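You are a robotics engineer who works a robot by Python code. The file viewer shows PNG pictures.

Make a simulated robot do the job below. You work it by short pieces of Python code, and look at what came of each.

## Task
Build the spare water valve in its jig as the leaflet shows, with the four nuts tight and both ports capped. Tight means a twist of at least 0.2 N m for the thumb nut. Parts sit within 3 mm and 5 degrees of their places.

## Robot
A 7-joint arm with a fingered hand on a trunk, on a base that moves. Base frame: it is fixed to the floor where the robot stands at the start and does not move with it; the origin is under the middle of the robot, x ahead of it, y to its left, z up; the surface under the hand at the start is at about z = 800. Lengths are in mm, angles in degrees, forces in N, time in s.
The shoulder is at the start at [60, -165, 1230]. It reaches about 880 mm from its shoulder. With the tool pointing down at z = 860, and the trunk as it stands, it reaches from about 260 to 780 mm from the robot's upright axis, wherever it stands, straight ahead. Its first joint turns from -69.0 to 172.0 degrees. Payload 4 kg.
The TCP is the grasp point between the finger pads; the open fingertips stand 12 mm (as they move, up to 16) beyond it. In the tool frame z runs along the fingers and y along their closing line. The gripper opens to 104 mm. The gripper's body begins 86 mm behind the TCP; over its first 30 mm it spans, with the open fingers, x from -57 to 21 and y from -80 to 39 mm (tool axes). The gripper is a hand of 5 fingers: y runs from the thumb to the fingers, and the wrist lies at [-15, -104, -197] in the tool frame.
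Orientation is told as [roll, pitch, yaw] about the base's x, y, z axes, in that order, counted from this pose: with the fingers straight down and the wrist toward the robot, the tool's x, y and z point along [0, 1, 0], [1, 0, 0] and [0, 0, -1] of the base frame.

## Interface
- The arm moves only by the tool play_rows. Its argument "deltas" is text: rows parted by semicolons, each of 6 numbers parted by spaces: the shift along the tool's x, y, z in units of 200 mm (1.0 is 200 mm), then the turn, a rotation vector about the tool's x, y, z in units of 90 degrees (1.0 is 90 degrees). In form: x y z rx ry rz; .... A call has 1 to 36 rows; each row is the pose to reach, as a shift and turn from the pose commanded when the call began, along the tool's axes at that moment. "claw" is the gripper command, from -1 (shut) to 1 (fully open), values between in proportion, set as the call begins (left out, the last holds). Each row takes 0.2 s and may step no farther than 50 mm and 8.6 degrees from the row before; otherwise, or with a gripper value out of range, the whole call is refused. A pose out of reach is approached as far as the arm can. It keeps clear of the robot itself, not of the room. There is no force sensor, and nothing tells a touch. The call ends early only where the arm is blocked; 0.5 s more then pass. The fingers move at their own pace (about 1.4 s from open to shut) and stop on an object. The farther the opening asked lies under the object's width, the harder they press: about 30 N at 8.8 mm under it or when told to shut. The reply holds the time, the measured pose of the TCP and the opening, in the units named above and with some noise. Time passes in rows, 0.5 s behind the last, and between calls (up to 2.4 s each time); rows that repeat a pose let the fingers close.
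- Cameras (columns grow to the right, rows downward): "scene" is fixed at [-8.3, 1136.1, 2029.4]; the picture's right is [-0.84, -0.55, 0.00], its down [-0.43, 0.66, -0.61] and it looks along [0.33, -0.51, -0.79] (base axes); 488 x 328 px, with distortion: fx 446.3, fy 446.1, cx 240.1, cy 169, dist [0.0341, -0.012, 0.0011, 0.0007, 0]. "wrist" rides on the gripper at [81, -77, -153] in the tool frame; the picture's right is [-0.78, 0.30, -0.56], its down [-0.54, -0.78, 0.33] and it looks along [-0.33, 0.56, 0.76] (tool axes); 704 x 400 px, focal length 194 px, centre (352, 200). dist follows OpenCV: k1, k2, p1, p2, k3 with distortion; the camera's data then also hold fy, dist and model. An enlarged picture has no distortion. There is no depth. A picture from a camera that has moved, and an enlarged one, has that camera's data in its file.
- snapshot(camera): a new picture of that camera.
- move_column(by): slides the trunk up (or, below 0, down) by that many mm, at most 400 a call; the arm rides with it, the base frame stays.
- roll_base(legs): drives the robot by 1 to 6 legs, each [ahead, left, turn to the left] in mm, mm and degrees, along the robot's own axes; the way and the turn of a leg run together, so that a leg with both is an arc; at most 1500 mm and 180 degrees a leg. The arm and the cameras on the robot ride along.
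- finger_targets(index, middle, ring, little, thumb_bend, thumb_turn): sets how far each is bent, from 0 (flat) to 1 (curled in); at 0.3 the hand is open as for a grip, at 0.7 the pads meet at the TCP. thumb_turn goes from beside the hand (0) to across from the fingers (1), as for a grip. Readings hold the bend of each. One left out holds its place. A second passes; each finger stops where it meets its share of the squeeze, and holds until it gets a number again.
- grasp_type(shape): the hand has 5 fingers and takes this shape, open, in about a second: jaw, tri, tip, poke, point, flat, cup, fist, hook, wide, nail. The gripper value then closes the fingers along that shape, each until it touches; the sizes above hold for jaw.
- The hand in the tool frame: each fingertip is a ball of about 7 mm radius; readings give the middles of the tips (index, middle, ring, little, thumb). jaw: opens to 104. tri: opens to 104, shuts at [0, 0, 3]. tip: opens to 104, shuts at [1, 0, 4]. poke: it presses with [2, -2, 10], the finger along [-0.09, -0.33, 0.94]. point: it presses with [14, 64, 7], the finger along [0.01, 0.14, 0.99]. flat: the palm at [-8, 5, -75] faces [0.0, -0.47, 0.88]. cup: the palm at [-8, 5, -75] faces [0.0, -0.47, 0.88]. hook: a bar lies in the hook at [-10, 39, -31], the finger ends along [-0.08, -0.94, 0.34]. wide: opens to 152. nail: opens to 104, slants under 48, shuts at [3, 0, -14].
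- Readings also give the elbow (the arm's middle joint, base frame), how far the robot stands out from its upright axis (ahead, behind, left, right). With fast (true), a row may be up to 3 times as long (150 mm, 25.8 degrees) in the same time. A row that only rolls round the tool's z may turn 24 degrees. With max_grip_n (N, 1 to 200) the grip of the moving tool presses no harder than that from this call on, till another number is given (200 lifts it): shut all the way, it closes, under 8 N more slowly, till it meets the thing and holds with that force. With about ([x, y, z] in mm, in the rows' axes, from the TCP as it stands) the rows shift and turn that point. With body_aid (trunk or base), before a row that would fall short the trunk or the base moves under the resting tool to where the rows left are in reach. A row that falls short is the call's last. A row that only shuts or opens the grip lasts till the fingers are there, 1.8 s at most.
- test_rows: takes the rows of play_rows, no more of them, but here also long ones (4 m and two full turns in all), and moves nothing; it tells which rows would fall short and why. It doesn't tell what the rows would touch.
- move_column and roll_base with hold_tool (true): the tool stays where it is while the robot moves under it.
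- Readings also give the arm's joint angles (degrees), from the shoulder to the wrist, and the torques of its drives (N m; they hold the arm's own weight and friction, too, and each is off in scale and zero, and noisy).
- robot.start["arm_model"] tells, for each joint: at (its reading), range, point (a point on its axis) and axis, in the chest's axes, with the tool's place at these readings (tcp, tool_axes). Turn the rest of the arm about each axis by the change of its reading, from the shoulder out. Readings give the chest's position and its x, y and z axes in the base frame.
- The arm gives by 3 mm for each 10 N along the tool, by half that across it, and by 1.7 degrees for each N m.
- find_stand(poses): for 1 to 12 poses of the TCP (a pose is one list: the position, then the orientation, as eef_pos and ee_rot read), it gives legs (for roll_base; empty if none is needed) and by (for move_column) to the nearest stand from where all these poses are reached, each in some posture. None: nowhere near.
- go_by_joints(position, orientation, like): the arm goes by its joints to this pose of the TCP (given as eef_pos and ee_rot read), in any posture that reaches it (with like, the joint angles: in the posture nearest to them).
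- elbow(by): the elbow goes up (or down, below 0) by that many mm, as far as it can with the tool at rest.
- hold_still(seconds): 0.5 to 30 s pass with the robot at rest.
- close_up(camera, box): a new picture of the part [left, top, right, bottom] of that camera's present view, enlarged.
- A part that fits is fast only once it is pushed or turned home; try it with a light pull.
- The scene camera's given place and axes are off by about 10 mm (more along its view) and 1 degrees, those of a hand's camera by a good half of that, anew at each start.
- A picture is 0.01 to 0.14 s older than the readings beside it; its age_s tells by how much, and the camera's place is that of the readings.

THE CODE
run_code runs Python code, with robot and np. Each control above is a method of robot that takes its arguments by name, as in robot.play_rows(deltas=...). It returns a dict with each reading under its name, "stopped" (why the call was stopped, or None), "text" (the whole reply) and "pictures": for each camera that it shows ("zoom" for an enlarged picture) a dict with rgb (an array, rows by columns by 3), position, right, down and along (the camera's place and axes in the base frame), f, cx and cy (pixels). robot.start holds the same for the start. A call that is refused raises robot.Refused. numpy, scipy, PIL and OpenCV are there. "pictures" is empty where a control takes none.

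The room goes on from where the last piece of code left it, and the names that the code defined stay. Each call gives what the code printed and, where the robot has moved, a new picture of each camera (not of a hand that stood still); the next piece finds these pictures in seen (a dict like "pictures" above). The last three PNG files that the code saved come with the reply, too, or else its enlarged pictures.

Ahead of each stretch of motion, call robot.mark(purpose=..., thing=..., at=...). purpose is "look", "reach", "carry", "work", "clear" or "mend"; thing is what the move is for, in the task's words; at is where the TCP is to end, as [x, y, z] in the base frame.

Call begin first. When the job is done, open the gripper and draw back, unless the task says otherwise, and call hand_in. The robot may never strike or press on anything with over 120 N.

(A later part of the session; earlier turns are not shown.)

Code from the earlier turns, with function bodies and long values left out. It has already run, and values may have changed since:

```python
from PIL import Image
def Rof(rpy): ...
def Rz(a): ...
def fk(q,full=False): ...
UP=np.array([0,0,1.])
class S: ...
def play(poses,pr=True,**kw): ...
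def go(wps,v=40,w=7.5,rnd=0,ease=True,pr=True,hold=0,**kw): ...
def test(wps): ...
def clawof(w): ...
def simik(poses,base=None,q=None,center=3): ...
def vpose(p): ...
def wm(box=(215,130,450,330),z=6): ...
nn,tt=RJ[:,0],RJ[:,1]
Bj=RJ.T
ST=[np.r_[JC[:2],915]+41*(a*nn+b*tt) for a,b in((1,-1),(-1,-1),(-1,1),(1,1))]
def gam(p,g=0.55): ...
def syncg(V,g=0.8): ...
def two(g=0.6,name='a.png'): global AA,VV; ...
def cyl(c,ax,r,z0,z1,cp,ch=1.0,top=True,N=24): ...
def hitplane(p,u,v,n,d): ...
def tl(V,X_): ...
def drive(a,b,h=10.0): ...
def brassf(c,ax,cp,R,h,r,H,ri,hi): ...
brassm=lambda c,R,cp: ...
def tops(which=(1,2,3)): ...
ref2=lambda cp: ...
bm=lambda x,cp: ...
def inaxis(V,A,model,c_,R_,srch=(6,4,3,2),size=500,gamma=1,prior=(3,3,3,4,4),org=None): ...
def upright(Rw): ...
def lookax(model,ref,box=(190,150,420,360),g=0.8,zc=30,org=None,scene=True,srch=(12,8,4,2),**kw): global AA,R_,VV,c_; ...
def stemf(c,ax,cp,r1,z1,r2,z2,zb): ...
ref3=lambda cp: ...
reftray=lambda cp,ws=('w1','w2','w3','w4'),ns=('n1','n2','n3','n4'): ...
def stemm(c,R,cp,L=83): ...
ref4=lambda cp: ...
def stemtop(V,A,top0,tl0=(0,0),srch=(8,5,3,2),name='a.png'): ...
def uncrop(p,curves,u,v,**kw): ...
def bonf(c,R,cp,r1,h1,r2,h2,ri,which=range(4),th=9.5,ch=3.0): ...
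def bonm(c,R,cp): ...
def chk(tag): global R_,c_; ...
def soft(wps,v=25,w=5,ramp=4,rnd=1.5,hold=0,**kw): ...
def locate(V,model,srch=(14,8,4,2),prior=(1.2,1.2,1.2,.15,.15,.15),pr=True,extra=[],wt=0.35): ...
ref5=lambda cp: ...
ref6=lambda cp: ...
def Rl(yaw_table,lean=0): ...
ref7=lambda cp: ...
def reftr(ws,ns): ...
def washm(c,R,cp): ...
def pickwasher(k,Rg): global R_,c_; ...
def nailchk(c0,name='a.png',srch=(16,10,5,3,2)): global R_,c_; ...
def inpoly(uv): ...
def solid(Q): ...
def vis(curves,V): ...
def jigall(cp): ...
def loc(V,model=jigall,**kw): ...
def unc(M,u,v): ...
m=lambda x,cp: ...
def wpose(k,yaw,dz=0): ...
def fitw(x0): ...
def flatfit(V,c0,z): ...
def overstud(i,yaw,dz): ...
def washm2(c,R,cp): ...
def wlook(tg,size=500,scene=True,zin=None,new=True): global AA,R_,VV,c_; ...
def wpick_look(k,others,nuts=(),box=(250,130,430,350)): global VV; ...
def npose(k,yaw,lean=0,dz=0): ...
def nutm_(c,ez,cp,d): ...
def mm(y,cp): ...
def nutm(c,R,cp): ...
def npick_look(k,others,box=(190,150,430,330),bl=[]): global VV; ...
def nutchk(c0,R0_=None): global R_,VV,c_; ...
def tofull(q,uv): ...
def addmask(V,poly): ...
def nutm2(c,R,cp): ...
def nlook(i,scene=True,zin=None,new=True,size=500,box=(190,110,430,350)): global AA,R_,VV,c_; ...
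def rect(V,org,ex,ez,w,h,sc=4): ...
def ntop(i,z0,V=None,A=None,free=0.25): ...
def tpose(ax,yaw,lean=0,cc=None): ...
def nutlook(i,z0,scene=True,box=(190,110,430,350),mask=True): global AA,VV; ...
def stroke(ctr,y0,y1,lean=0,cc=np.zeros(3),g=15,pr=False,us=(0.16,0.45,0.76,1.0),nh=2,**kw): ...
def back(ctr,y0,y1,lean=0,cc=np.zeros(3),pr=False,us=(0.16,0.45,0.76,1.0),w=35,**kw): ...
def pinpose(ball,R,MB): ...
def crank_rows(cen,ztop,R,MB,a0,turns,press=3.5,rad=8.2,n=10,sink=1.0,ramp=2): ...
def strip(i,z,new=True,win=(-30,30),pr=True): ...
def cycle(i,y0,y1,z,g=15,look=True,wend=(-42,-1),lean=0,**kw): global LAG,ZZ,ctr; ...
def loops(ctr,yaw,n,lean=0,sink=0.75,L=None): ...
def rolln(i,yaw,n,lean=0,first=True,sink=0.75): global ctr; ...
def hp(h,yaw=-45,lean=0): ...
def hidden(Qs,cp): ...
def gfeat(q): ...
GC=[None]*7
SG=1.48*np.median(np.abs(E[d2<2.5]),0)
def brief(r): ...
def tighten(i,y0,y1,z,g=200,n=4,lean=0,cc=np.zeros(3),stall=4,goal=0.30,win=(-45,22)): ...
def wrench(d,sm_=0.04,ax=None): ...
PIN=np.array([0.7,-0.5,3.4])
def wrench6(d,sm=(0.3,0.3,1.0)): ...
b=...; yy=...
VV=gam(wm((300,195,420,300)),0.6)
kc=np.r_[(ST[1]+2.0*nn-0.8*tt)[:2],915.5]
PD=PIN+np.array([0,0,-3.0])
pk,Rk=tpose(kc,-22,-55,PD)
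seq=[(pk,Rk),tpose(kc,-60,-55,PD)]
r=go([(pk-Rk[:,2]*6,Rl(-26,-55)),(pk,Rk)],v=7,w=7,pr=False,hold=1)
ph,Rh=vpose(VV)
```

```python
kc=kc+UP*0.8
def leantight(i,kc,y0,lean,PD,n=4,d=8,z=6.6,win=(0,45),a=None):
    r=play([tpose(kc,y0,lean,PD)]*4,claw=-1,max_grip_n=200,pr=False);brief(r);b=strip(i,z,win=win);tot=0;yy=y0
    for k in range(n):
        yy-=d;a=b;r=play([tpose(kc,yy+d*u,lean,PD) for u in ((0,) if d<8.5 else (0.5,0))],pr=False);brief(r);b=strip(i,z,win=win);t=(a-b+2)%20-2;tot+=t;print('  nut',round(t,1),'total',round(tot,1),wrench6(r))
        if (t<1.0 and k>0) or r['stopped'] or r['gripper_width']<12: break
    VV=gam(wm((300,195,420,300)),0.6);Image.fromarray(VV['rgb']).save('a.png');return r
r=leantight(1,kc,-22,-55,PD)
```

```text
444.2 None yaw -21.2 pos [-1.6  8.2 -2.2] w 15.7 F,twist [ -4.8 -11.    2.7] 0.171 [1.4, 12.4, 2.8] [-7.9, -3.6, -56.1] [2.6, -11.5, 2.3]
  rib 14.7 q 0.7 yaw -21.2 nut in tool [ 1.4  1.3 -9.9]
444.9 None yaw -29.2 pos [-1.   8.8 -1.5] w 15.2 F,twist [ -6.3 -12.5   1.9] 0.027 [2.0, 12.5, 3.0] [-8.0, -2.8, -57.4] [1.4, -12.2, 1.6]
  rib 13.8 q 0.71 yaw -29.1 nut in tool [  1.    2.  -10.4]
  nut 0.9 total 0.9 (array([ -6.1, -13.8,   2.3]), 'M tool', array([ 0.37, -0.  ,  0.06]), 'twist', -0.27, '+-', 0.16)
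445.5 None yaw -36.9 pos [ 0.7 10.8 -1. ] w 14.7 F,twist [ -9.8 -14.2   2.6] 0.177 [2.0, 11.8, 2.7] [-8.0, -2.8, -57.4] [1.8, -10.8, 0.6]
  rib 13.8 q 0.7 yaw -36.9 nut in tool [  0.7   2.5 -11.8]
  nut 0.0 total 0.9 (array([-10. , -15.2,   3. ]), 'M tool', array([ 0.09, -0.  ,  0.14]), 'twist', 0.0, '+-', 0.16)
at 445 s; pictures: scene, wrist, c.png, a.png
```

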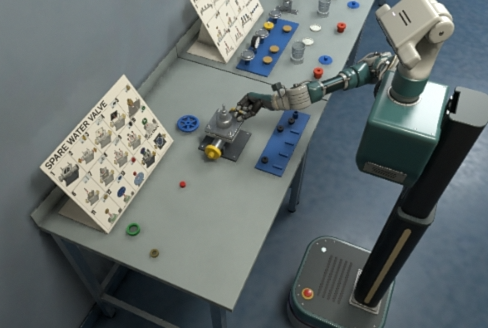

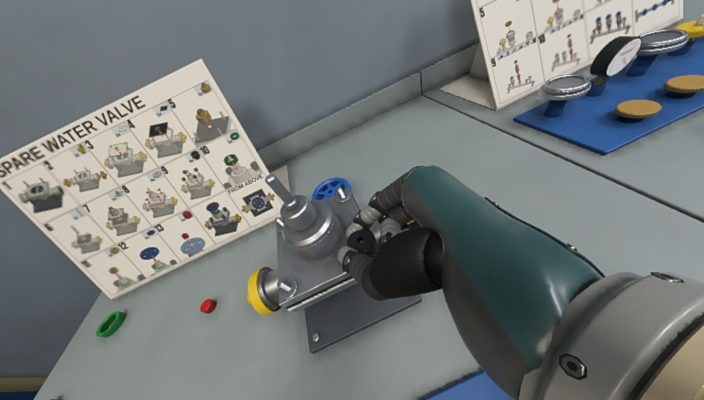

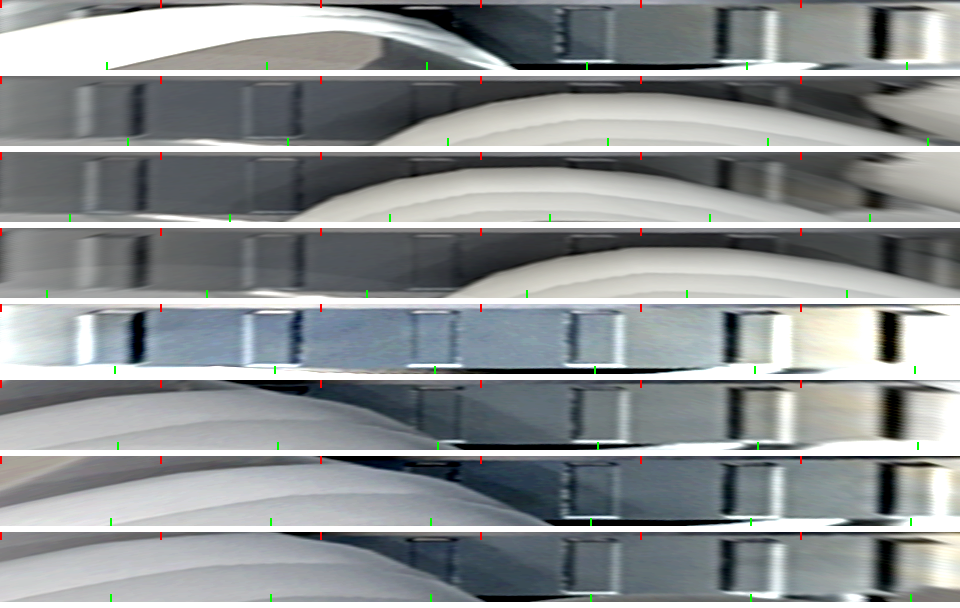

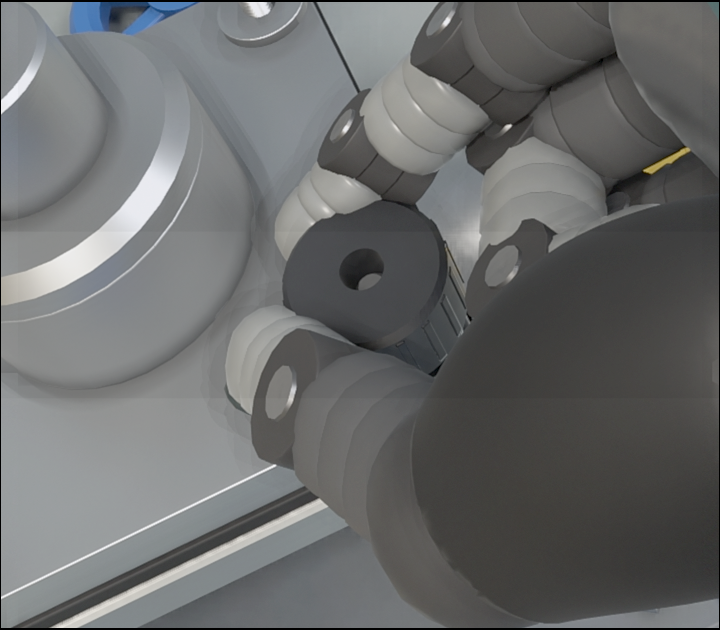

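```python
robot.mark(purpose='clear',thing='thumb nut',at=[float(v) for v in S.p])
r=play([(S.p,S.R)],claw=clawof(38),pr=False);brief(r);a=strip(1,6.6,win=(-10,40))
last=None
for l in S.log:
    d=l[0]
    if 'gripper_width' in d and d['time_s']<185:
        key=(d.get('shape'),round(d['gripper_width']/2))
        if key!=last: print(d['time_s'],d.get('shape'),d['gripper_width'],d['fingertips'][0],d['fingertips'][1],d['fingertips'][4],np.round(d['eef_pos']))
        last=key
def wr(d,line=None,sm=(0.15,0.15)):
    q=np.array(d['joint angles']);pp,RR,pts,axs=fk(q,True);F=gfeat(q);e=np.array(d['joint torques'])-np.array([F[j]@GC[j] for j in range(7)])
    Rm=Rof(d['ee_rot']);pt=Rm.T@(np.r_[ST[wrench.i][:2],915.0]-np.array(d['eef_pos']))
    J=np.c_[np.cross(axs,pp+RR@pt-pts)/1000,axs];A_=[J/SG[:,None],np.c_[np.zeros((2,3)),np.eye(3)[:2]/np.array(sm)[:,None]]]
    if line: t=np.array(d['fingertips']);u=t[line[0]]-t[line[1]];A_.append(np.r_[0,0,0,RR@u/np.linalg.norm(u)/0.03][None])
    A_=np.vstack(A_);f=np.linalg.lstsq(A_,np.r_[e/SG,np.zeros(len(A_)-7)],rcond=None)[0]
    return d['time_s'],d['gripper_width'],(RR.T@f[:3]).round(1),(RR.T@f[3:]).round(2),round(float(np.sqrt(np.linalg.inv(A_.T@A_)[5,5])),3)
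for l in S.log:
    d=l[0];t=d.get('time_s',0)
    if 404<t<406.5: print('ecc',wr(d,(1,4),(0.3,0.3)))
    elif 389<t<422 and d['gripper_width']<19: print('tri',wr(d))
```

```text
447.0 None yaw -37.6 pos [-3.   1.9 -1.2] w 41.2 F,twist [ 1.4  0.5 -0.2] 0.008 [0.2, 25.9, 4.0] [-9.3, -4.0, -48.5] [0.4, -28.2, 1.9]
  rib 14.1 q 0.66 yaw -37.7 nut in tool [ 5.1 -0.1 -3.8]
0.9 tip 102.9 [0.9, 58.7, 3.5] [-8.7, -2.8, -43.0] [0.8, -58.7, 2.3] [ 436.  119. 1166.]
3.4 tip 73.7 [-0.4, 42.8, 4.2] [-8.9, -4.8, -46.7] [0.4, -42.6, 3.2] [ 559.   96. 1041.]
5.2 tip 43.6 [0.0, 29.0, 3.7] [-8.9, -4.8, -46.7] [-0.1, -30.2, 2.9] [687.  67. 886.]
9.3 tip 15.1 [1.0, 11.1, 4.4] [-9.4, -4.2, -49.2] [0.4, -15.8, 2.9] [681.  70. 826.]
12.8 tip 11.6 [0.9, 12.0, 4.1] [-8.8, -2.0, -58.6] [0.5, -15.1, 2.1] [657. 133. 852.]
20.6 tip 24.0 [1.2, 15.2, 3.7] [-8.8, -2.0, -58.6] [2.3, -19.2, 2.5] [655. 153. 853.]
23.4 tip 47.7 [-0.3, 29.3, 3.8] [-9.1, -4.3, -47.2] [0.0, -30.4, 2.3] [498. -51. 980.]
27.9 tip 40.3 [1.1, 26.9, 4.5] [-9.1, -4.3, -47.2] [-0.5, -28.0, 2.9] [508. 441. 845.]
30.0 tip 21.9 [0.2, 16.3, 5.4] [-8.4, -3.9, -47.3] [0.3, -24.8, 3.4] [509. 441. 824.]
31.1 tip 15.4 [2.1, 10.0, 3.3] [-7.3, -3.9, -54.8] [0.4, -19.0, 1.8] [508. 442. 827.]
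38.0 tip 13.9 [1.1, 9.7, 2.8] [-8.4, -3.0, -58.0] [3.4, -17.4, 2.2] [614. 385. 852.]
40.9 tip 45.3 [0.2, 29.0, 4.2] [-9.3, -3.4, -47.9] [0.1, -30.8, 2.4] [615. 385. 852.]
45.4 tri 95.0 [8.8, 53.4, 4.0] [-9.4, 55.1, 3.3] [0.3, -58.9, 1.9] [390. 700. 880.]
49.1 tri 28.7 [9.1, 19.1, 2.9] [-8.7, 21.5, 2.8] [-0.1, -18.9, 2.0] [391. 696. 835.]
50.2 tri 25.3 [8.7, 20.1, 4.2] [-8.7, 20.0, 3.1] [0.0, -20.7, 2.8] [386. 696. 815.]
52.1 tri 7.2 [8.9, 10.2, 3.7] [-8.8, 9.5, 2.3] [0.3, -11.1, 3.1] [386. 696. 815.]
53.0 tri 6.0 [8.9, 9.2, 4.6] [-9.7, 8.8, 4.0] [-0.2, -10.0, 1.8] [387. 696. 827.]
64.4 tri 35.4 [9.0, 23.3, 4.1] [-8.2, 22.1, 3.3] [0.8, -27.8, 3.0] [629. 267. 898.]
65.2 tri 30.0 [9.0, 23.3, 4.1] [-8.2, 22.1, 3.3] [0.7, -24.1, 3.4] [629. 269. 937.]
67.8 tri 32.6 [9.2, 24.4, 4.4] [-8.6, 24.3, 3.8] [0.4, -25.5, 3.4] [406. 541. 833.]
69.5 tri 35.8 [9.2, 24.4, 4.4] [-8.6, 24.3, 3.8] [0.2, -25.0, 1.5] [400. 541. 817.]
71.0 tri 13.2 [8.9, 17.3, 4.7] [-9.1, 18.1, 3.5] [-0.1, -16.8, 4.4] [399. 543. 816.]
71.9 tri 11.9 [7.6, 9.0, 1.4] [-8.8, 8.1, 0.3] [1.7, 0.0, -1.1] [400. 543. 833.]
73.2 nail 95.2 [1.8, 55.3, 4.0] [-8.5, -4.8, -44.7] [0.4, -56.9, 1.9] [400. 544. 831.]
75.2 nail 35.5 [1.4, 23.7, -13.4] [-9.1, -3.9, -46.9] [0.7, -25.4, -15.1] [400. 544. 831.]
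79.7 nail 18.1 [3.2, 15.7, -13.1] [-8.7, -3.0, -54.2] [2.0, -18.3, -14.3] [403. 541. 798.]
91.8 nail 38.3 [0.8, 25.9, -14.4] [-8.7, -3.2, -48.4] [2.0, -24.8, -14.5] [632. 267. 883.]
93.2 nail 35.4 [2.0, 25.1, -13.7] [-9.4, -4.0, -47.3] [2.0, -24.8, -14.5] [631. 263. 956.]
94.1 tri 91.8 [7.5, 57.3, 2.7] [-9.1, 52.1, 3.5] [1.6, -57.8, 1.5] [632. 263. 956.]
96.9 tri 102.1 [7.8, 58.1, 2.7] [-9.1, 59.1, 3.1] [0.3, -60.1, 1.0] [889.  57. 954.]
99.9 tri 48.6 [8.0, 31.3, 4.0] [-8.8, 32.1, 3.8] [0.2, -32.5, 3.4] [1003.   97.  855.]
103.1 tri 34.6 [8.5, 22.9, 3.2] [-8.3, 24.5, 2.8] [0.0, -25.4, 3.2] [1006.  101.  816.]
105.8 tri 31.9 [8.5, 22.9, 3.2] [-9.4, 23.7, 4.5] [0.8, -24.6, 2.4] [805. 220. 963.]
113.3 tri 38.6 [9.2, 25.9, 4.0] [-8.6, 28.1, 3.5] [-0.2, -29.3, 3.7] [632. 273. 904.]
115.1 tri 54.0 [9.3, 34.2, 4.0] [-8.6, 34.0, 4.3] [-0.1, -35.1, 2.3] [593. 216. 975.]
116.0 tip 96.8 [-0.3, 57.9, 3.2] [-8.9, -3.5, -44.3] [0.2, -58.5, 2.2] [592. 215. 975.]
118.3 tip 24.6 [0.6, 18.4, 3.8] [-10.0, -2.6, -46.3] [0.4, -19.0, 2.6] [478.  25. 912.]
119.4 tip 25.1 [0.6, 18.4, 3.8] [-10.0, -2.6, -46.3] [0.4, -19.0, 2.6] [481.  24. 881.]
121.7 tip 6.7 [2.0, 8.6, 4.4] [-9.2, -3.2, -56.6] [0.4, -8.4, 1.3] [481.  23. 881.]
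130.4 tip 24.7 [-0.5, 19.7, 4.7] [-8.0, -3.1, -46.8] [-0.5, -21.7, 2.5] [635. 264. 974.]
135.7 tri 93.6 [8.7, 53.7, 3.7] [-8.5, 52.0, 4.0] [0.4, -57.9, 2.1] [562. 653. 903.]
137.3 tri 71.8 [8.3, 41.8, 4.4] [-8.8, 42.2, 3.2] [0.3, -43.3, 2.7] [560. 654. 858.]
140.6 tri 38.8 [9.9, 29.3, 4.4] [-9.7, 28.3, 4.0] [-0.5, -30.9, 3.8] [562. 654. 833.]
146.1 tri 0.0 [9.2, 4.0, 3.0] [-8.7, 1.0, 1.8] [-0.2, 2.7, 0.7] [ 633.  271. 1031.]
149.8 tri 71.7 [8.3, 42.1, 4.7] [-8.7, 42.6, 4.1] [0.5, -42.8, 3.2] [537. 635. 859.]
152.9 tri 44.7 [8.4, 29.6, 4.3] [-9.3, 30.0, 4.0] [0.4, -31.8, 3.2] [535. 638. 829.]
154.6 tri 37.7 [8.9, 27.2, 4.1] [-9.8, 28.6, 3.6] [0.4, -31.8, 3.2] [535. 637. 838.]
167.2 tri 36.9 [8.7, 27.8, 4.3] [-8.2, 28.7, 4.2] [0.2, -32.2, 2.7] [633. 270. 938.]
169.4 tri 49.0 [9.1, 29.6, 4.3] [-8.1, 29.3, 4.4] [1.0, -36.8, 3.6] [633. 272. 919.]
171.1 tri 69.2 [9.2, 41.2, 3.9] [-7.6, 41.8, 4.2] [0.0, -41.4, 3.6] [ 632.  272. 1011.]
172.0 tip 90.8 [0.9, 57.6, 2.3] [-9.1, -3.9, -45.5] [-0.3, -58.4, 1.7] [ 631.  271. 1009.]
174.8 tip 31.2 [0.3, 22.5, 4.6] [-8.8, -3.9, -46.7] [-0.2, -22.8, 3.1] [409. 269. 835.]
178.3 tip 10.5 [2.1, 6.1, 1.6] [-7.6, -3.2, -55.9] [-0.7, -9.8, 2.1] [410. 271. 825.]
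179.2 tip 8.1 [2.1, 6.1, 1.6] [-7.8, -2.5, -56.8] [-0.8, -7.8, 1.8] [407. 273. 842.]
182.1 tip 2.3 [0.9, 4.0, 3.6] [-8.2, -2.6, -59.2] [-2.2, -7.7, 3.2] [476. 419. 820.]
183.9 tip 29.9 [-0.5, 19.7, 2.0] [-9.2, -4.0, -47.5] [0.3, -22.4, 2.6] [476. 418. 821.]
tri (391.0, 17.3, array([-2.9, -0.6, -2.2]), array([ 0.04,  0.08, -0.02]), 0.08)
tri (391.8, 15.4, array([-1.8,  0.9, -1.8]), array([ 0.04, -0.15,  0.21]), 0.08)
tri (392.7, 15.1, array([-1.4,  1.2, -3.8]), array([ 0.17, -0.14,  0.21]), 0.078)
tri (393.5, 14.9, array([ 1.1, -1.8, -1.8]), array([ 0.  , -0.08,  0.2 ]), 0.077)
tri (394.3, 14.9, array([ 0.9, -1.3, -2.8]), array([0.13, 0.04, 0.1 ]), 0.074)
tri (395.1, 14.8, array([ 2.9, -1. , -1.8]), array([ 0.08, -0.05,  0.18]), 0.072)
tri (399.3, 13.7, array([ 0.6,  1.9, -0.2]), array([ 0.12, -0.01,  0.01]), 0.08)
tri (400.2, 12.4, array([ 0.6,  3.2, -1.7]), array([ 0.15, -0.14,  0.19]), 0.079)
tri (401.1, 9.9, array([ 5. ,  2.9, -1.8]), array([ 0.35, -0.22,  0.12]), 0.079)
ecc (404.8, 28.0, array([-2.9, 10.7, -2.4]), array([0.53, 0.25, 0.05]), 0.063)
ecc (405.5, 29.4, array([-4. , 12.1, -2.6]), array([0.8 , 0.27, 0.06]), 0.058)
ecc (406.2, 26.3, array([-7.2,  7.4, -2.9]), array([0.27, 0.11, 0.17]), 0.071)
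tri (407.0, 10.9, array([ 1.1, -4.5, -0.3]), array([-0.11, -0.07,  0.  ]), 0.076)
tri (407.7, 11.1, array([ 2.3, -8. ,  0.8]), array([-0.15, -0.01,  0.01]), 0.074)
tri (408.8, 11.0, array([ 0.2,  0.5, -0.3]), array([ 0.13, -0.03, -0.02]), 0.07)
tri (411.7, 15.7, array([-1.2, -2. , -0.3]), array([-0.15,  0.09, -0.02]), 0.079)
tri (412.6, 14.2, array([-3.2, -1. , -1.4]), array([-0.07, -0.02,  0.1 ]), 0.079)
tri (413.5, 13.3, array([-5.6,  0.6, -3.8]), array([-0.01,  0.09,  0.1 ]), 0.079)
tri (414.4, 13.0, array([-3.7,  1.1, -3.2]), array([-0.05, -0.06,  0.21]), 0.077)
tri (415.5, 4.2, array([ -8.7, -11.3,   0.8]), array([-0.49,  0.29, -0.08]), 0.073)
tri (420.9, 14.2, array([-2.5,  0.6, -1.3]), array([ 0.02, -0.  ,  0.03]), 0.081)
tri (421.8, 12.4, array([-4.8,  0.6, -2.5]), array([-0.16, -0.03,  0.2 ]), 0.076)
at 447 s; pictures: scene, wrist, c.png
```

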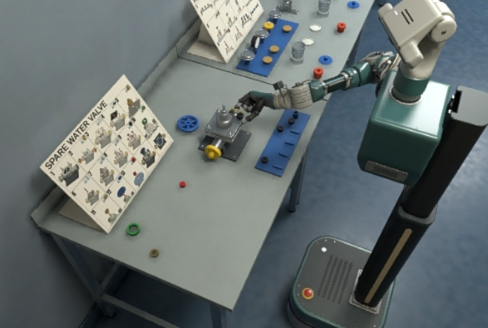

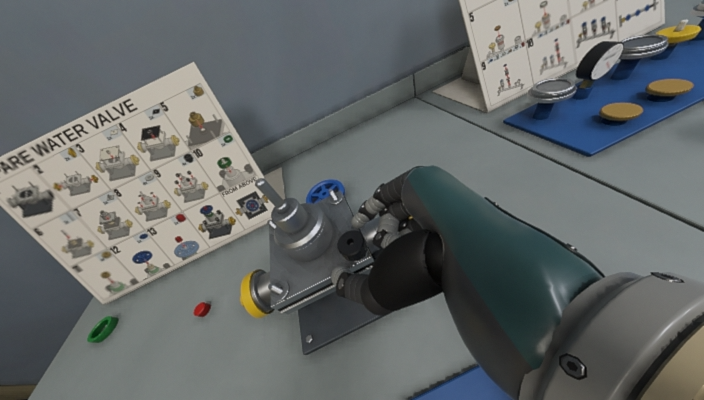

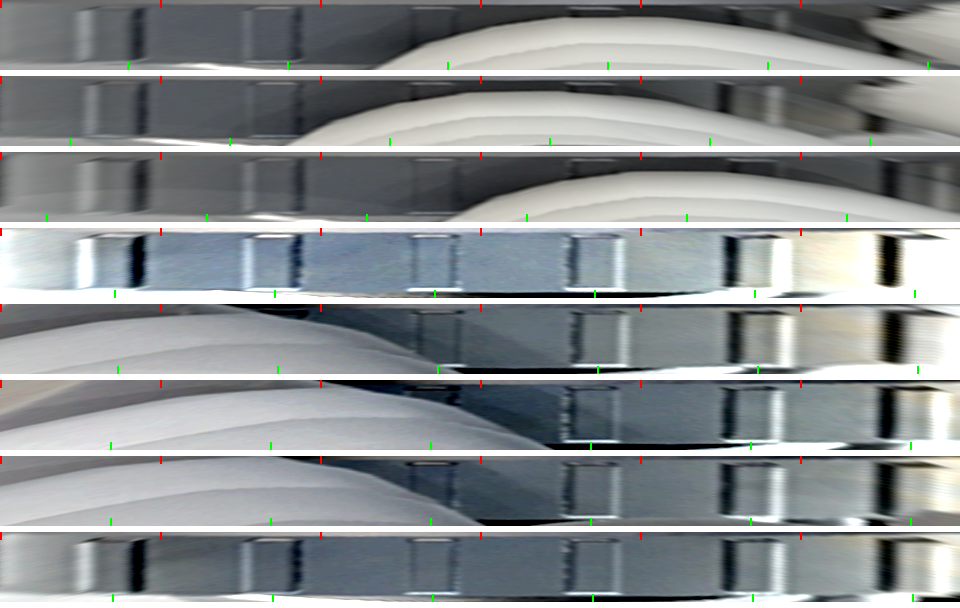

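```python
def leancenter(i,yaw,lean,PD,zmid=-0.4,tol=0.7,z=6.6):
    global kc
    for k in range(2):
        o=nutlook(i,z,mask=False,scene=False);ph,Rh=vpose(VV);e=(ST[i]+UP*zmid)-(ph+Rh@PD);print('centre error',Bj@e,'tool',Rh.T@e)
        if np.linalg.norm(e[:2])<tol and abs(e[2])<1.2: break
        if k==0: kc=kc+e*0.9;r=play([tpose(kc,yaw,lean,PD)],pr=False)
PD=np.array([0.2,-0.8,2.7]);kc=np.r_[(ST[1]+1.9*nn-1.7*tt)[:2],915.6]
robot.mark(purpose='work',thing='thumb nut',at=[float(v) for v in kc])
r=go([tpose(kc,-30,-55,PD)],v=4,w=5,pr=False,claw=clawof(34),hold=1);brief(r)
leancenter(1,-30,-55,PD);a=strip(1,6.6,win=(-10,40))
r=play([tpose(kc,-30,-55,PD)]*2,claw=-1,max_grip_n=200,pr=False);brief(r);b=strip(1,6.6,win=(0,45))
r=play([tpose(kc,y_,-55,PD) for y_ in(-43,-58)],pr=False,fast=True);brief(r);b=strip(1,6.6,win=(0,45));print('nut',(a-b+2)%20-2,wrench6(r))
VV=gam(wm((300,195,420,300)),0.6);Image.fromarray(VV['rgb']).save('a.png')
```

```text
448.3 None yaw -29.7 pos [-2.9  1.2 -1.6] w 35.2 F,twist [ 1.4  0.6 -0.3] 0.048 [0.7, 23.5, 4.1] [-9.4, -4.3, -47.1] [0.0, -25.3, 3.7]
nut top [('wrist', np.float64(6.68), np.float64(0.32), 72)]
arm err [-1.85  1.12 -1.15] nut in tool [ 6.4  -1.13 -1.08]
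centre error [-0.03  0.58  0.16] tool [ 0.41 -0.31  0.3 ]
  rib 14.1 q 0.72 yaw -29.7 nut in tool [ 6.4 -1.1 -1. ]
450.0 None yaw -29.6 pos [-4.4  1.1 -0.4] w 17.1 F,twist [ 2.9 -0.2 -0.5] -0.119 [0.0, 14.9, 4.3] [-9.1, -3.8, -53.8] [-1.0, -17.6, 1.8]
  rib 14.3 q 0.63 yaw -29.5 nut in tool [ 6.  -0.6 -1.3]
450.9 None yaw -56.9 pos [-5.3  0.4  0.7] w 16.5 F,twist [ 9.2  1.3 -2.5] 0.17 [0.4, 16.3, 4.2] [-8.7, -1.6, -58.8] [-3.8, -15.0, 2.0]
  rib 11.1 q 0.59 yaw -57.1 nut in tool [5.6 0.1 2.9]
nut 3.0 (array([ 9.6,  2.4, -3. ]), 'M tool', array([-0.46, -0.02,  0.08]), 'twist', 0.42, '+-', 0.16)
at 451 s; pictures: scene, wrist, b.png, c.png, a.png
```

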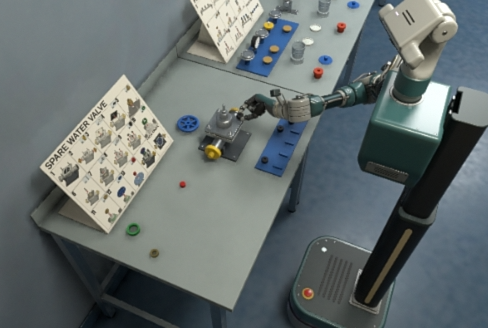

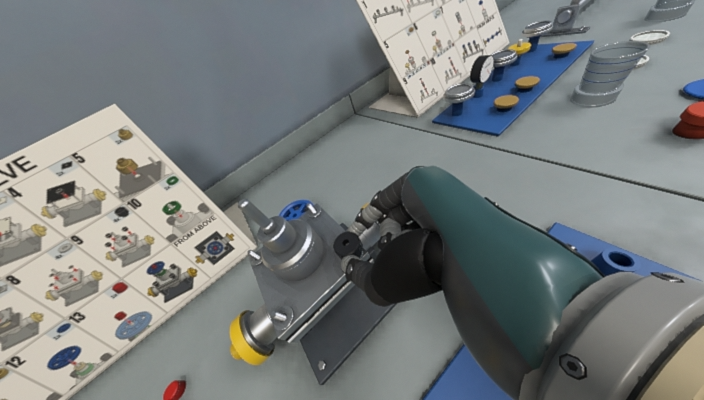

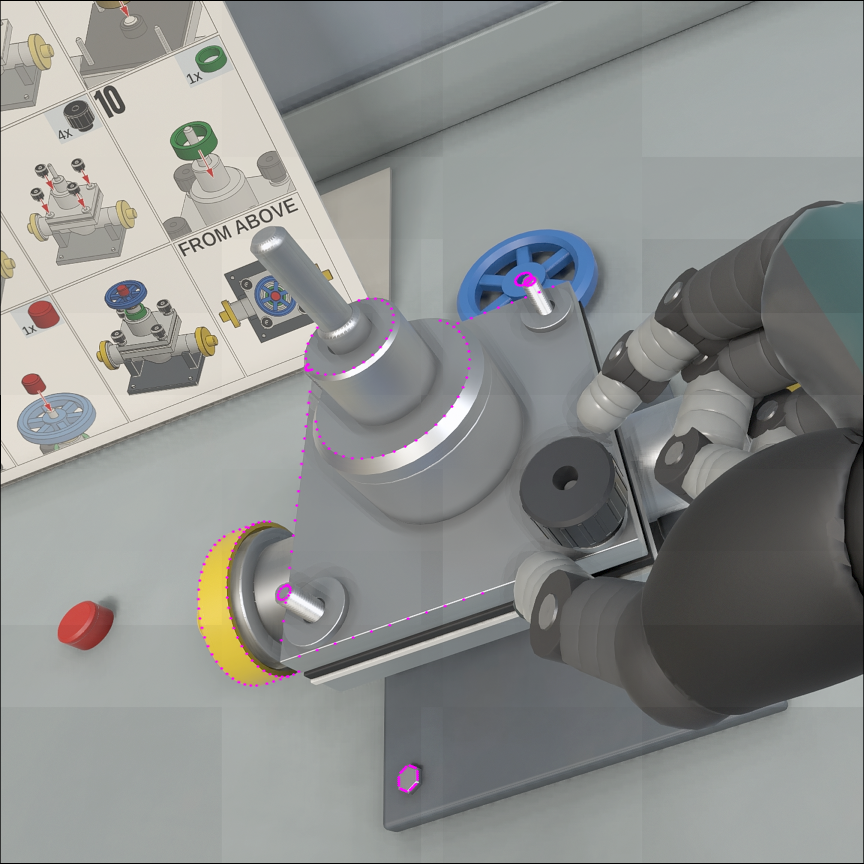

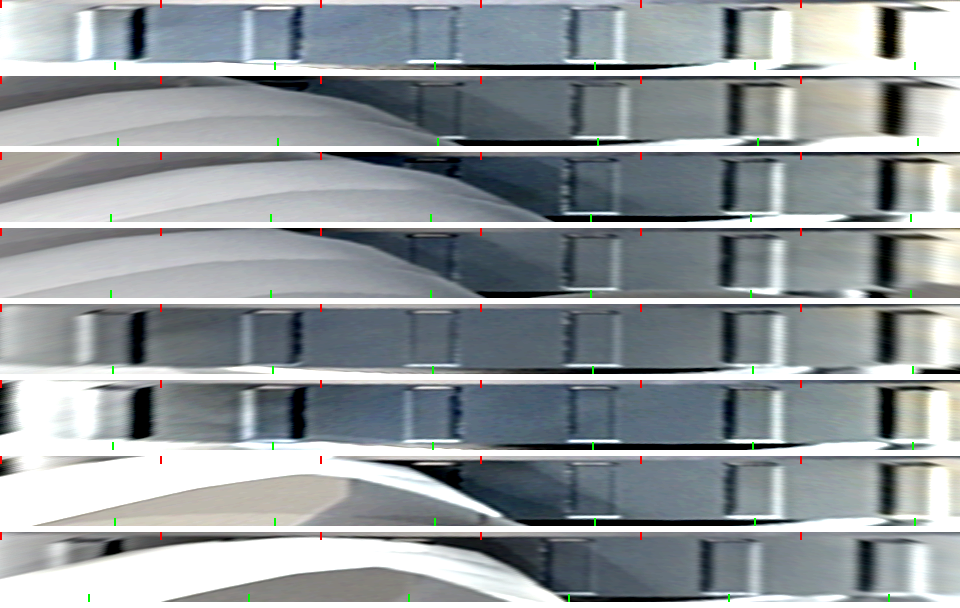

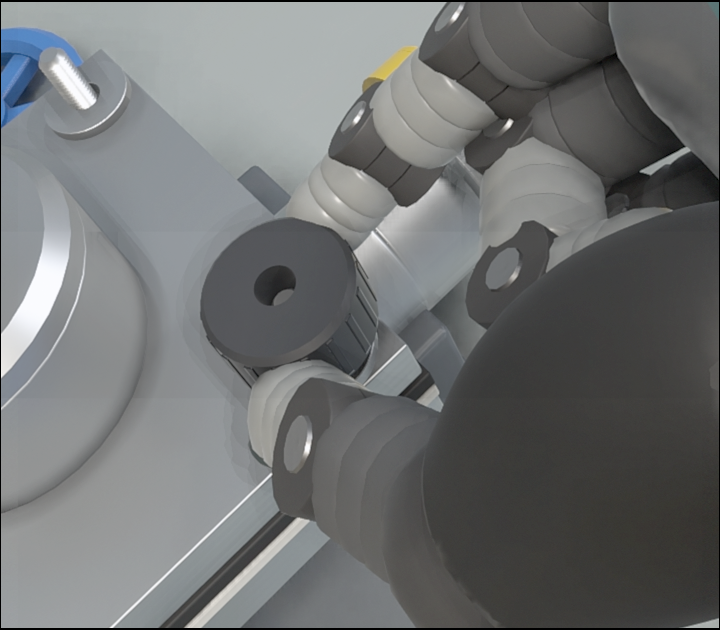

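```python
import inspect
print(len(S.log), wrench.i)
for k,(d,w,p,R) in enumerate(S.log):
    if 'time_s' in d and d['time_s']>335 and 'joint torques' in d:
        ft=np.array(d['fingertips']);
        print(k,d['time_s'],np.round(d['ee_rot'],0),'w',d['gripper_width'],wrench(d),ft[0].round(0),ft[1].round(0),ft[4].round(0))
print(SG)
print(S.r['text'])
print([ (type(a), ) for a in strip.all[:2]], len(strip.all))
```

```text
([ 2. ,  0.8, -1.8]), 0.006) [ 9. 14.  3.] [-8. 13.  4.] [ -1. -18.   2.]
213 374.2 [ -0.  -0. -54.] w 16.0 (array([1.6, 0.1, 0.5]), 0.006) [10. 13.  3.] [-8. 13.  4.] [ -1. -17.   2.]
214 375.1 [  0.  -0. -70.] w 15.1 (array([ 2.1,  1.9, -2.2]), -0.019) [10. 13.  3.] [-8. 13.  4.] [ -1. -17.   2.]
215 377.4 [-0. -0. -6.] w 34.5 (array([ 0.6,  0.2, -0.3]), 0.021) [ 8. 24.  4.] [-9. 25.  4.] [  0. -25.   2.]
216 378.9 [-0. -0. -6.] w 16.4 (array([ 1.4, -1.8,  1. ]), -0.014) [ 8. 15.  4.] [-10.  15.   3.] [ -1. -16.   3.]
217 379.8 [  0.   0. -22.] w 15.8 (array([-0.1, -3.4,  1.6]), 0.074) [ 8. 15.  3.] [-10.  15.   3.] [ -1. -16.   3.]
218 380.6 [  0.  -0. -38.] w 15.8 (array([ 0.2, -2.8,  1. ]), 0.029) [ 8. 15.  3.] [-10.  15.   3.] [ -1. -16.   3.]
219 381.4 [ -0.   0. -54.] w 15.8 (array([-0.6, -2. ,  1.5]), 0.057) [ 8. 15.  3.] [-10.  15.   3.] [ -1. -16.   3.]
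220 382.1 [  0.   0. -70.] w 15.8 (array([-0.7, -3.3,  1.9]), 0.058) [ 7. 14.  4.] [-10.  15.   3.] [ -1. -16.   3.]
221 383.6 [  0.  -0. -71.] w 37.6 (array([-0. ,  0.1,  0.3]), -0.002) [10. 25.  4.] [-9. 24.  2.] [  0. -26.   2.]
222 388.8 [-0. -0. -6.] w 36.4 (array([0.3, 0.3, 0.2]), 0.027) [10. 25.  4.] [-8. 24.  4.] [  0. -26.   3.]
223 390.1 [-0. -0. -6.] w 20.8 (array([-1.6,  0. , -0.1]), -0.011) [ 9. 13.  4.] [-9. 15.  3.] [  0. -20.   2.]
224 391.0 [  0.  -0. -18.] w 17.3 (array([-1.7, -1.9,  2. ]), 0.019) [ 9. 13.  3.] [-9. 13.  4.] [ -2. -17.   2.]
225 391.8 [ -0.  -0. -30.] w 15.4 (array([-1. , -2.3,  1.9]), 0.145) [10. 13.  3.] [-11.  13.   3.] [ -2. -16.   2.]
226 392.7 [  0.  -0. -42.] w 15.1 (array([-1.2, -1.7,  3.8]), 0.165) [10. 13.  3.] [-11.  13.   4.] [ -2. -16.   2.]
227 393.5 [ -0.  -0. -55.] w 14.9 (array([-0.1,  1.9,  1.8]), 0.164) [ 8. 13.  3.] [-8. 14.  4.] [ -2. -16.   2.]
228 394.3 [ -0.  -0. -66.] w 14.9 (array([0.6, 2. , 2.6]), 0.136) [ 9. 12.  3.] [-10.  14.   3.] [ -3. -18.   2.]
229 395.1 [  0.   0. -78.] w 14.8 (array([2.6, 1.4, 1.7]), 0.169) [ 9. 13.  3.] [-10.  13.   3.] [ -3. -18.   2.]
230 397.4 [-1. -0. -6.] w 35.1 (array([-0. ,  0.1, -0.1]), -0.002) [ 9. 24.  4.] [-8. 25.  4.] [  1. -26.   4.]
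231 399.3 [-0.  0. -6.] w 13.7 (array([1.6, 0.1, 0.2]), 0.014) [ 9. 13.  3.] [-8. 14.  4.] [ -0. -17.   3.]
232 400.2 [ -0.   0. -21.] w 12.4 (array([ 2.3, -1.4,  1.8]), 0.14) [11. 12.  4.] [-15.  11.   2.] [ -4. -15.   2.]
233 401.1 [ -0.  -0. -36.] w 9.9 (array([4.2, 1.6, 1.7]), 0.055) [14. 12.  4.] [-9. 11.  4.] [ -7. -14.   1.]
234 403.5 [-0. -0. -9.] w 35.9 (array([ 0.4,  0.3, -0.8]), 0.003) [ 9. 24.  3.] [-10.  25.   4.] [  0. -26.   3.]
235 404.8 [ 0.  0. -9.] w 28.0 (array([ 8.2, -4.5,  1.7]), 0.239) [ 6. 33.  4.] [-12.  19.   1.] [  2. -10.   1.]
236 405.5 [ -0.   0. -20.] w 29.4 (array([ 7.2, -6.9,  1.5]), 0.283) [ 6. 33.  4.] [-12.  20.   2.] [ -0. -11.   0.]
237 406.2 [ -0.  -0. -31.] w 26.3 (array([ 0.8, -9.2,  2.6]), 0.26) [ 6. 33.  4.] [-12.  20.   2.] [ 3. -7. -1.]
238 407.0 [  0.  -0. -42.] w 10.9 (array([-1.9,  3.8,  0.4]), -0.039) [ 6. 33.  4.] [-11.  10.  -1.] [  2.  21. -19.]
239 407.7 [ -0.  -0. -53.] w 11.1 (array([-1.4,  7.7, -0.7]), -0.003) [ 6. 33.  4.] [-12.  11.  -1.] [  2.  21. -19.]
240 408.8 [ -0.  -0. -53.] w 11.0 (array([ 0.1, -0. ,  0.2]), -0.03) [ 6. 33.  4.] [-11.   2.  -6.] [  2.  21. -19.]
241 410.6 [ -0.   0. -12.] w 34.3 (array([ 0.5,  0.1, -0.9]), 0.022) [ 8. 25.  4.] [-9. 24.  4.] [ -0. -25.   3.]
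242 411.7 [ -0.   0. -12.] w 15.7 (array([-1.6, -0.2,  0.2]), 0.01) [10. 11.  4.] [-9. 16.  4.] [ -0. -22.   3.]
243 412.6 [ -0.  -0. -24.] w 14.2 (array([-2.5, -2.3,  1.5]), 0.081) [ 8. 10.  4.] [-8. 15.  4.] [ -2. -17.   3.]
244 413.5 [ -0.   0. -35.] w 13.3 (array([-3.3, -4.1,  3.7]), 0.14) [10.  9.  3.] [-11.  15.   4.] [ -2. -16.   3.]
245 414.4 [ -0.  -0. -47.] w 13.0 (array([-2.6, -3.2,  3.3]), 0.174) [11.  8.  3.] [-4. 17.  4.] [ -4. -16.   2.]
246 415.5 [  0.  -1. -60.] w 4.2 (array([-10.5,   6.5,  -0.8]), 0.005) [8. 5. 3.] [-15.   8.   3.] [13.  2. -3.]
247 417.0 [ -0.  -0. -60.] w 36.9 (array([-0.2,  0.3,  0.7]), -0.025) [ 8. 26.  4.] [-8. 26.  4.] [ -0. -28.   3.]
248 418.4 [ -0.  -0. -19.] w 36.5 (array([ 0.2, -0. ,  0.1]), 0.016) [ 8. 26.  4.] [-8. 26.  4.] [ -0. -28.   3.]
249 420.9 [ -0.  -0. -20.] w 14.2 (array([-0.8, -2.4,  1.3]), 0.032) [10. 11.  4.] [-8. 16.  4.] [  1. -17.   3.]
250 421.8 [  0.  -0. -52.] w 12.4 (array([-3.9, -3.4,  2.7]), 0.17) [10. 10.  3.] [-7. 16.  4.] [ -6. -15.   2.]
251 423.3 [  0.  -0. -52.] w 34.0 (array([0. , 0.2, 0.2]), -0.005) [ 9. 25.  4.] [-9. 25.  4.] [ -1. -25.   3.]
252 424.2 [  0.  -0. -52.] w 47.8 (array([ 0.1, -0.1,  0.1]), 0.001) [ 6. 36.  4.] [-9. 25.  4.] [ 10. -26.   3.]
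253 424.8 [  0.  -0. -52.] w 47.8 (array([ 0.1, -0.1, -0.1]), 0.036) [ 6. 36.  4.] [-9. 25.  4.] [ 10. -26.   3.]
254 426.0 [ -0.  -0. -52.] w 9.1 (array([0.4, 5.4, 0.5]), -0.043) [ 6. 36.  4.] [-11.   7.  -2.] [ 6. 15. -6.]
255 429.5 [55.  0. 16.] w 19.4 (array([ 0.9,  0.2, -0. ]), -0.094) [ 6. 36.  4.] [-10.  -4.  -8.] [ 8.  3. -1.]
256 430.4 [55.  0. 16.] w 97.7 (array([ 0.5, -0.5,  0.5]), -0.067) [-0. 57.  2.] [ -8.  -5. -45.] [  2. -58.   2.]
257 432.2 [55.  0. 16.] w 34.8 (array([ 0.3, -0. ,  0.1]), 0.002) [-0. 24.  4.] [ -9.  -2. -47.] [  0. -26.   3.]
258 433.3 [55.  0. 16.] w 34.8 (array([ 1.4,  0.8, -0.8]), -0.02) [-0. 24.  4.] [ -9.  -4. -47.] [  0. -25.   3.]
259 434.8 [55.  0. 16.] w 16.6 (array([ 0.4, -1.5,  0.3]), -0.076) [ 0. 14.  4.] [ -9.  -3. -51.] [ -1. -18.   3.]
260 435.6 [55.  0.  8.] w 15.3 (array([ 2.3, -1.1, -1.4]), 0.076) [ 0. 15.  4.] [ -8.  -3. -57.] [ -2. -18.   2.]
261 436.4 [54. -0.  0.] w 15.3 (array([ 4.8,  3.6, -2.1]), 0.074) [-0. 14.  3.] [ -9.  -2. -59.] [ -1. -18.   2.]
262 437.0 [54. -0. -8.] w 15.3 (array([ 4.8,  5.5, -2.3]), 0.068) [-0. 14.  3.] [ -9.  -2. -59.] [ -1. -16.   2.]
263 438.0 [ 54.   0. -16.] w 11.2 (array([ 7.3, 14.2,  0.2]), -0.139) [2. 5. 2.] [ -9.  -2. -59.] [ -2. -10.   1.]
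264 438.8 [ 54.  -0. -23.] w 9.7 (array([5.2, 9.7, 0.6]), 0.012) [-0.  8.  3.] [ -8.  -3. -52.] [ -4. -10.   1.]
265 439.7 [ 55.   0. -30.] w 6.6 (array([ 5.3,  5.6, -0. ]), 0.128) [2. 7. 2.] [ -8.  -3. -51.] [ -4. -10.   3.]
266 440.7 [ 55.  -0. -30.] w 36.6 (array([ 0.3, -0.1,  0.3]), -0.035) [ 0. 25.  4.] [ -8.  -3. -47.] [ -0. -27.   3.]
267 442.2 [ 55.   0. -11.] w 36.5 (array([ 1. ,  0.3, -0.3]), -0.115) [ 0. 25.  4.] [ -8.  -3. -47.] [ -0. -26.   3.]
268 444.2 [ 55.  -0. -11.] w 15.7 (array([ -4.8, -11. ,   2.7]), 0.171) [ 1. 12.  3.] [ -8.  -4. -56.] [  3. -12.   2.]
269 444.9 [ 55.  -0. -19.] w 15.2 (array([ -6.3, -12.5,   1.9]), 0.027) [ 2. 12.  3.] [ -8.  -3. -57.] [  1. -12.   2.]
270 445.5 [ 55.   0. -27.] w 14.7 (array([ -9.8, -14.2,   2.6]), 0.177) [ 2. 12.  3.] [ -8.  -3. -57.] [  2. -11.   1.]
271 447.0 [ 55.   0. -27.] w 41.2 (array([ 1.4,  0.5, -0.2]), 0.008) [ 0. 26.  4.] [ -9.  -4. -48.] [  0. -28.   2.]
272 448.3 [ 55.  -0. -20.] w 35.2 (array([ 1.4,  0.6, -0.3]), 0.048) [ 1. 24.  4.] [ -9.  -4. -47.] [  0. -25.   4.]
273 450.0 [ 55.   0. -19.] w 17.1 (array([ 2.9, -0.2, -0.5]), -0.119) [ 0. 15.  4.] [ -9.  -4. -54.] [ -1. -18.   2.]
274 450.9 [ 55.   0. -47.] w 16.5 (array([ 9.2,  1.3, -2.5]), 0.17) [ 0. 16.  4.] [ -9.  -2. -59.] [ -4. -15.   2.]
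[0.28 0.46 0.14 0.22 0.06 0.07 0.03]
time_s: 450.9
eef_pos: [595.2, 218.7, 917.7]
ee_rot: [54.9, 0.0, -46.7]
gripper_width: 16.5
shape: tip
bend: [0.63, 1.0, 1.0, 1.0, 0.62, 1.0]
fingertips: [[0.4, 16.3, 4.2], [-8.7, -1.6, -58.8], [-25.7, -5.1, -65.3], [-36.9, -5.5, -69.6], [-3.8, -15.0, 2.0]]
joint angles: [14.9, 40.0, -44.6, 124.4, -17.1, -74.2, 133.9]
joint torques: [11.94, 3.85, 4.25, 3.0, -1.01, 0.75, 0.11]
elbow: [256.4, -101.2, 967.1]
joints allow a turn about the tool's z of: [90.0, -190.0]
trunk travel left (down, up): [-718.0, 192.0]
robot x, y, heading: [50.4, 239.7, 9.8]
stands out: [554.0, 240.0, 240.0, 453.0]
chest position: [52.4, 237.8, 1223.2]
chest axes: [[0.9855, 0.1699, 0.0], [-0.1699, 0.9855, 0.0023], [0.0004, -0.0023, 1.0]]
[(<class 'numpy.ndarray'>,), (<class 'numpy.ndarray'>,)] 57
at 451 s; pictures: none, as the robot has not moved
```

```python
print([a.shape for a in strip.all[-40:]])
import dis
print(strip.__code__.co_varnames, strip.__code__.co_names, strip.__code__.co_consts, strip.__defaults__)
for k,(d,w,p,R) in enumerate(S.log[:213]):
    if 'gripper_width' in d and d['gripper_width']<33 and k>150:
        ft=np.array(d['fingertips']);
        print(k,d['time_s'],d.get('shape'),np.round(d['ee_rot'],0),'w',d['gripper_width'],wrench(d),ft[0].round(0),ft[1].round(0),ft[4].round(0))
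im=np.vstack([np.pad(a,((0,2),(0,0))+((0,0),)*(a.ndim-2)) for a in strip.all[-40:] if a.shape==strip.all[-1].shape]);Image.fromarray(im.astype(np.uint8)).save('a.png')
```

```text
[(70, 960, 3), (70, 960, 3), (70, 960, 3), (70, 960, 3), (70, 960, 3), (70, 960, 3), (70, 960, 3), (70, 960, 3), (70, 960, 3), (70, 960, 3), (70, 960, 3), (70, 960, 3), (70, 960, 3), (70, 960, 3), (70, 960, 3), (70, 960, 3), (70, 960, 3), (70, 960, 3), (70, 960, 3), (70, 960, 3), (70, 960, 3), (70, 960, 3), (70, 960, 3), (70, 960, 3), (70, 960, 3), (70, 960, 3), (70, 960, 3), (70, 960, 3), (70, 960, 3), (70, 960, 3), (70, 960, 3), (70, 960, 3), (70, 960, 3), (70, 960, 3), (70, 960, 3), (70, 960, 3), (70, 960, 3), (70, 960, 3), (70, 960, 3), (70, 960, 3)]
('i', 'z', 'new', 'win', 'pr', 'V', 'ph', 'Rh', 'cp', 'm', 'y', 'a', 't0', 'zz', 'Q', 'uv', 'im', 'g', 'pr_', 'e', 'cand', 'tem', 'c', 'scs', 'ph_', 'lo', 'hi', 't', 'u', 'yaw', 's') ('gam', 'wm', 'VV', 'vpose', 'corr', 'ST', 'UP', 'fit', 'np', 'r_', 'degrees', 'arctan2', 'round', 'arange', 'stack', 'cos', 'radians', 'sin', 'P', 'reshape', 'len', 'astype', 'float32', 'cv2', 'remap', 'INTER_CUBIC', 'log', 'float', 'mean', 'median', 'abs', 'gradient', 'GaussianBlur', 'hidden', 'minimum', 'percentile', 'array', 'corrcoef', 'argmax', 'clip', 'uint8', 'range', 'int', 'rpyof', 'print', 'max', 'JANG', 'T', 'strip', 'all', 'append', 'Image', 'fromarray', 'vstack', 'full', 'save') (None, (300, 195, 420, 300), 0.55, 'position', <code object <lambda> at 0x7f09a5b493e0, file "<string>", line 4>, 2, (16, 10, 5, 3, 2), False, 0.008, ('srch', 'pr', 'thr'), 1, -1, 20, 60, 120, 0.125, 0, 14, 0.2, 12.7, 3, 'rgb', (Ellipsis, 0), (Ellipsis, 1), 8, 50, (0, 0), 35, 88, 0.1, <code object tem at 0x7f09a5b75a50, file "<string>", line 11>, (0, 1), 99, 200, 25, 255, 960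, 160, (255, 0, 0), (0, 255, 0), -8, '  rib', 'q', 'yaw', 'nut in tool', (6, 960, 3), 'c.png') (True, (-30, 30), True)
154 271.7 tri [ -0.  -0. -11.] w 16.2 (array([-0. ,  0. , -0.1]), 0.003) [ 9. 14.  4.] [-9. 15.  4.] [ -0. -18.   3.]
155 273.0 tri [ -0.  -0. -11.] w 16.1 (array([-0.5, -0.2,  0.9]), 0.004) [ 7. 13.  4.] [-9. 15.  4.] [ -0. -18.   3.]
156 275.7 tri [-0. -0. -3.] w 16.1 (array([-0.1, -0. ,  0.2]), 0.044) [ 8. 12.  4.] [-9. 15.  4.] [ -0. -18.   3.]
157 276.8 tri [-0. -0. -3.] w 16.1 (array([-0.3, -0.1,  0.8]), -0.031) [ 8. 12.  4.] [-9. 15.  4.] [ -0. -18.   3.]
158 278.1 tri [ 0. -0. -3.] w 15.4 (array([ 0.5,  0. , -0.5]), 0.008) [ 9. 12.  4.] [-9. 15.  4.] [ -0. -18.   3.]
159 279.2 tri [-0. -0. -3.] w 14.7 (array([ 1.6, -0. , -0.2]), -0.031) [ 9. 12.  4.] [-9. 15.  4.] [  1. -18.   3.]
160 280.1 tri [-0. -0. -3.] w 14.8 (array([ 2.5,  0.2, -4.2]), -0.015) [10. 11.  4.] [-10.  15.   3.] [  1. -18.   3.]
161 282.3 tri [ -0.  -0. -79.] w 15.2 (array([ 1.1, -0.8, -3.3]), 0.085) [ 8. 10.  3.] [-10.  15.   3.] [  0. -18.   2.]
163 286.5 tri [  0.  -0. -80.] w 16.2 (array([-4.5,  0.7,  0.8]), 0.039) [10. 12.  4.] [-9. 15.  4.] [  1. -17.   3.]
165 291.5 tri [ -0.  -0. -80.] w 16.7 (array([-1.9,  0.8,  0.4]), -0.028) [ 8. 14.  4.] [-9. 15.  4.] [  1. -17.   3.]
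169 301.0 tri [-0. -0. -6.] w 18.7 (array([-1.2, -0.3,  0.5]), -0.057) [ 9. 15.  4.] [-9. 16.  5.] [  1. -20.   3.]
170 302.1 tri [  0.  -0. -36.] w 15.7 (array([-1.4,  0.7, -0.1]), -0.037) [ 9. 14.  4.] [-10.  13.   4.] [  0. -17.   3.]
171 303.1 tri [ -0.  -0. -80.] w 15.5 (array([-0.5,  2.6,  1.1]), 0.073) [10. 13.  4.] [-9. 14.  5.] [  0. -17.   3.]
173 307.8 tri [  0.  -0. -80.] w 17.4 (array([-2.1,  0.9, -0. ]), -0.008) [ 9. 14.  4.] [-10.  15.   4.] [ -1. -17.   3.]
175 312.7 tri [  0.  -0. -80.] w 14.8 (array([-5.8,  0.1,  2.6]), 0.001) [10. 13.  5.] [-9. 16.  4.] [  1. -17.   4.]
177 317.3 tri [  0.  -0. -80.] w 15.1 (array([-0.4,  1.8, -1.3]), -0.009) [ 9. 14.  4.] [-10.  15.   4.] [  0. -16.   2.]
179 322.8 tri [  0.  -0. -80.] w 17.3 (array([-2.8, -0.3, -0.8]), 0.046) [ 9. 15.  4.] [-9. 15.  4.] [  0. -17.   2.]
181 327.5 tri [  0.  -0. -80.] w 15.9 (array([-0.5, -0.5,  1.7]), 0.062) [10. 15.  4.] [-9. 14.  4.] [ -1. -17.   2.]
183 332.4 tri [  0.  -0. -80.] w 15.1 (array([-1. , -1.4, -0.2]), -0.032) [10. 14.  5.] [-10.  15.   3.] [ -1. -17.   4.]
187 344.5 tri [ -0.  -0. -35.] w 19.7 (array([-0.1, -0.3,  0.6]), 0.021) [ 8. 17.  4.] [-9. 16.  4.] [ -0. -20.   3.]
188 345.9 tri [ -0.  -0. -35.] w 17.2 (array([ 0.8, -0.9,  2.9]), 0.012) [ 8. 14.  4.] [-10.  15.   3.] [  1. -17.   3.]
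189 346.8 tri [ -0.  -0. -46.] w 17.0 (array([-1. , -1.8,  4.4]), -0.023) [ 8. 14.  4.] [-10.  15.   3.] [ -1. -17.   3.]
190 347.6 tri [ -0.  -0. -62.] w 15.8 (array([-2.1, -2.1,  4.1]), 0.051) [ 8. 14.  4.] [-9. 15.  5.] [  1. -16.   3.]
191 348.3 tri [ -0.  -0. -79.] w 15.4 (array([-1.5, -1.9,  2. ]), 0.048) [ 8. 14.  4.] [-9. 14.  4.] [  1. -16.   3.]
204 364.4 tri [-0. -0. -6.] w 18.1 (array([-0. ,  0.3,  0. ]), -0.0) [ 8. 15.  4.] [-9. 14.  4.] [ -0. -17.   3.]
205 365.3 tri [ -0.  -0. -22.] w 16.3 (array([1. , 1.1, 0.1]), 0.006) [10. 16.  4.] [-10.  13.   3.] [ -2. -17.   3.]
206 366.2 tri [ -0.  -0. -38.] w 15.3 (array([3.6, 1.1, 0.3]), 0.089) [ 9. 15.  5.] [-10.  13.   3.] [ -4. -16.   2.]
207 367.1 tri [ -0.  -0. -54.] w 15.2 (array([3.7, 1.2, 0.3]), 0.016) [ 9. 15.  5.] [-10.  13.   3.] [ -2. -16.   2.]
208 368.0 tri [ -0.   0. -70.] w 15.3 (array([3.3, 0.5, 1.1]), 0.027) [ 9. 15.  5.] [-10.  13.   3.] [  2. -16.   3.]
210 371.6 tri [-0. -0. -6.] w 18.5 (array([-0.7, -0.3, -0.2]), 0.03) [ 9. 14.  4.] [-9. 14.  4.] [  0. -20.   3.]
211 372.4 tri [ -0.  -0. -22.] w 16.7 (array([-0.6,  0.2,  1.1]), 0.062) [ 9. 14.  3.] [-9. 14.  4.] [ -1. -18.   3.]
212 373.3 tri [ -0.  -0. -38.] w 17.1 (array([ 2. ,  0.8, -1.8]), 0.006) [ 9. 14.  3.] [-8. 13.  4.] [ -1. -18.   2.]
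at 451 s; pictures: none, as the robot has not moved
```

View a.png

```text
The path a.png is not an absolute path, it should start with `/`. Maybe you meant /a.png?
```

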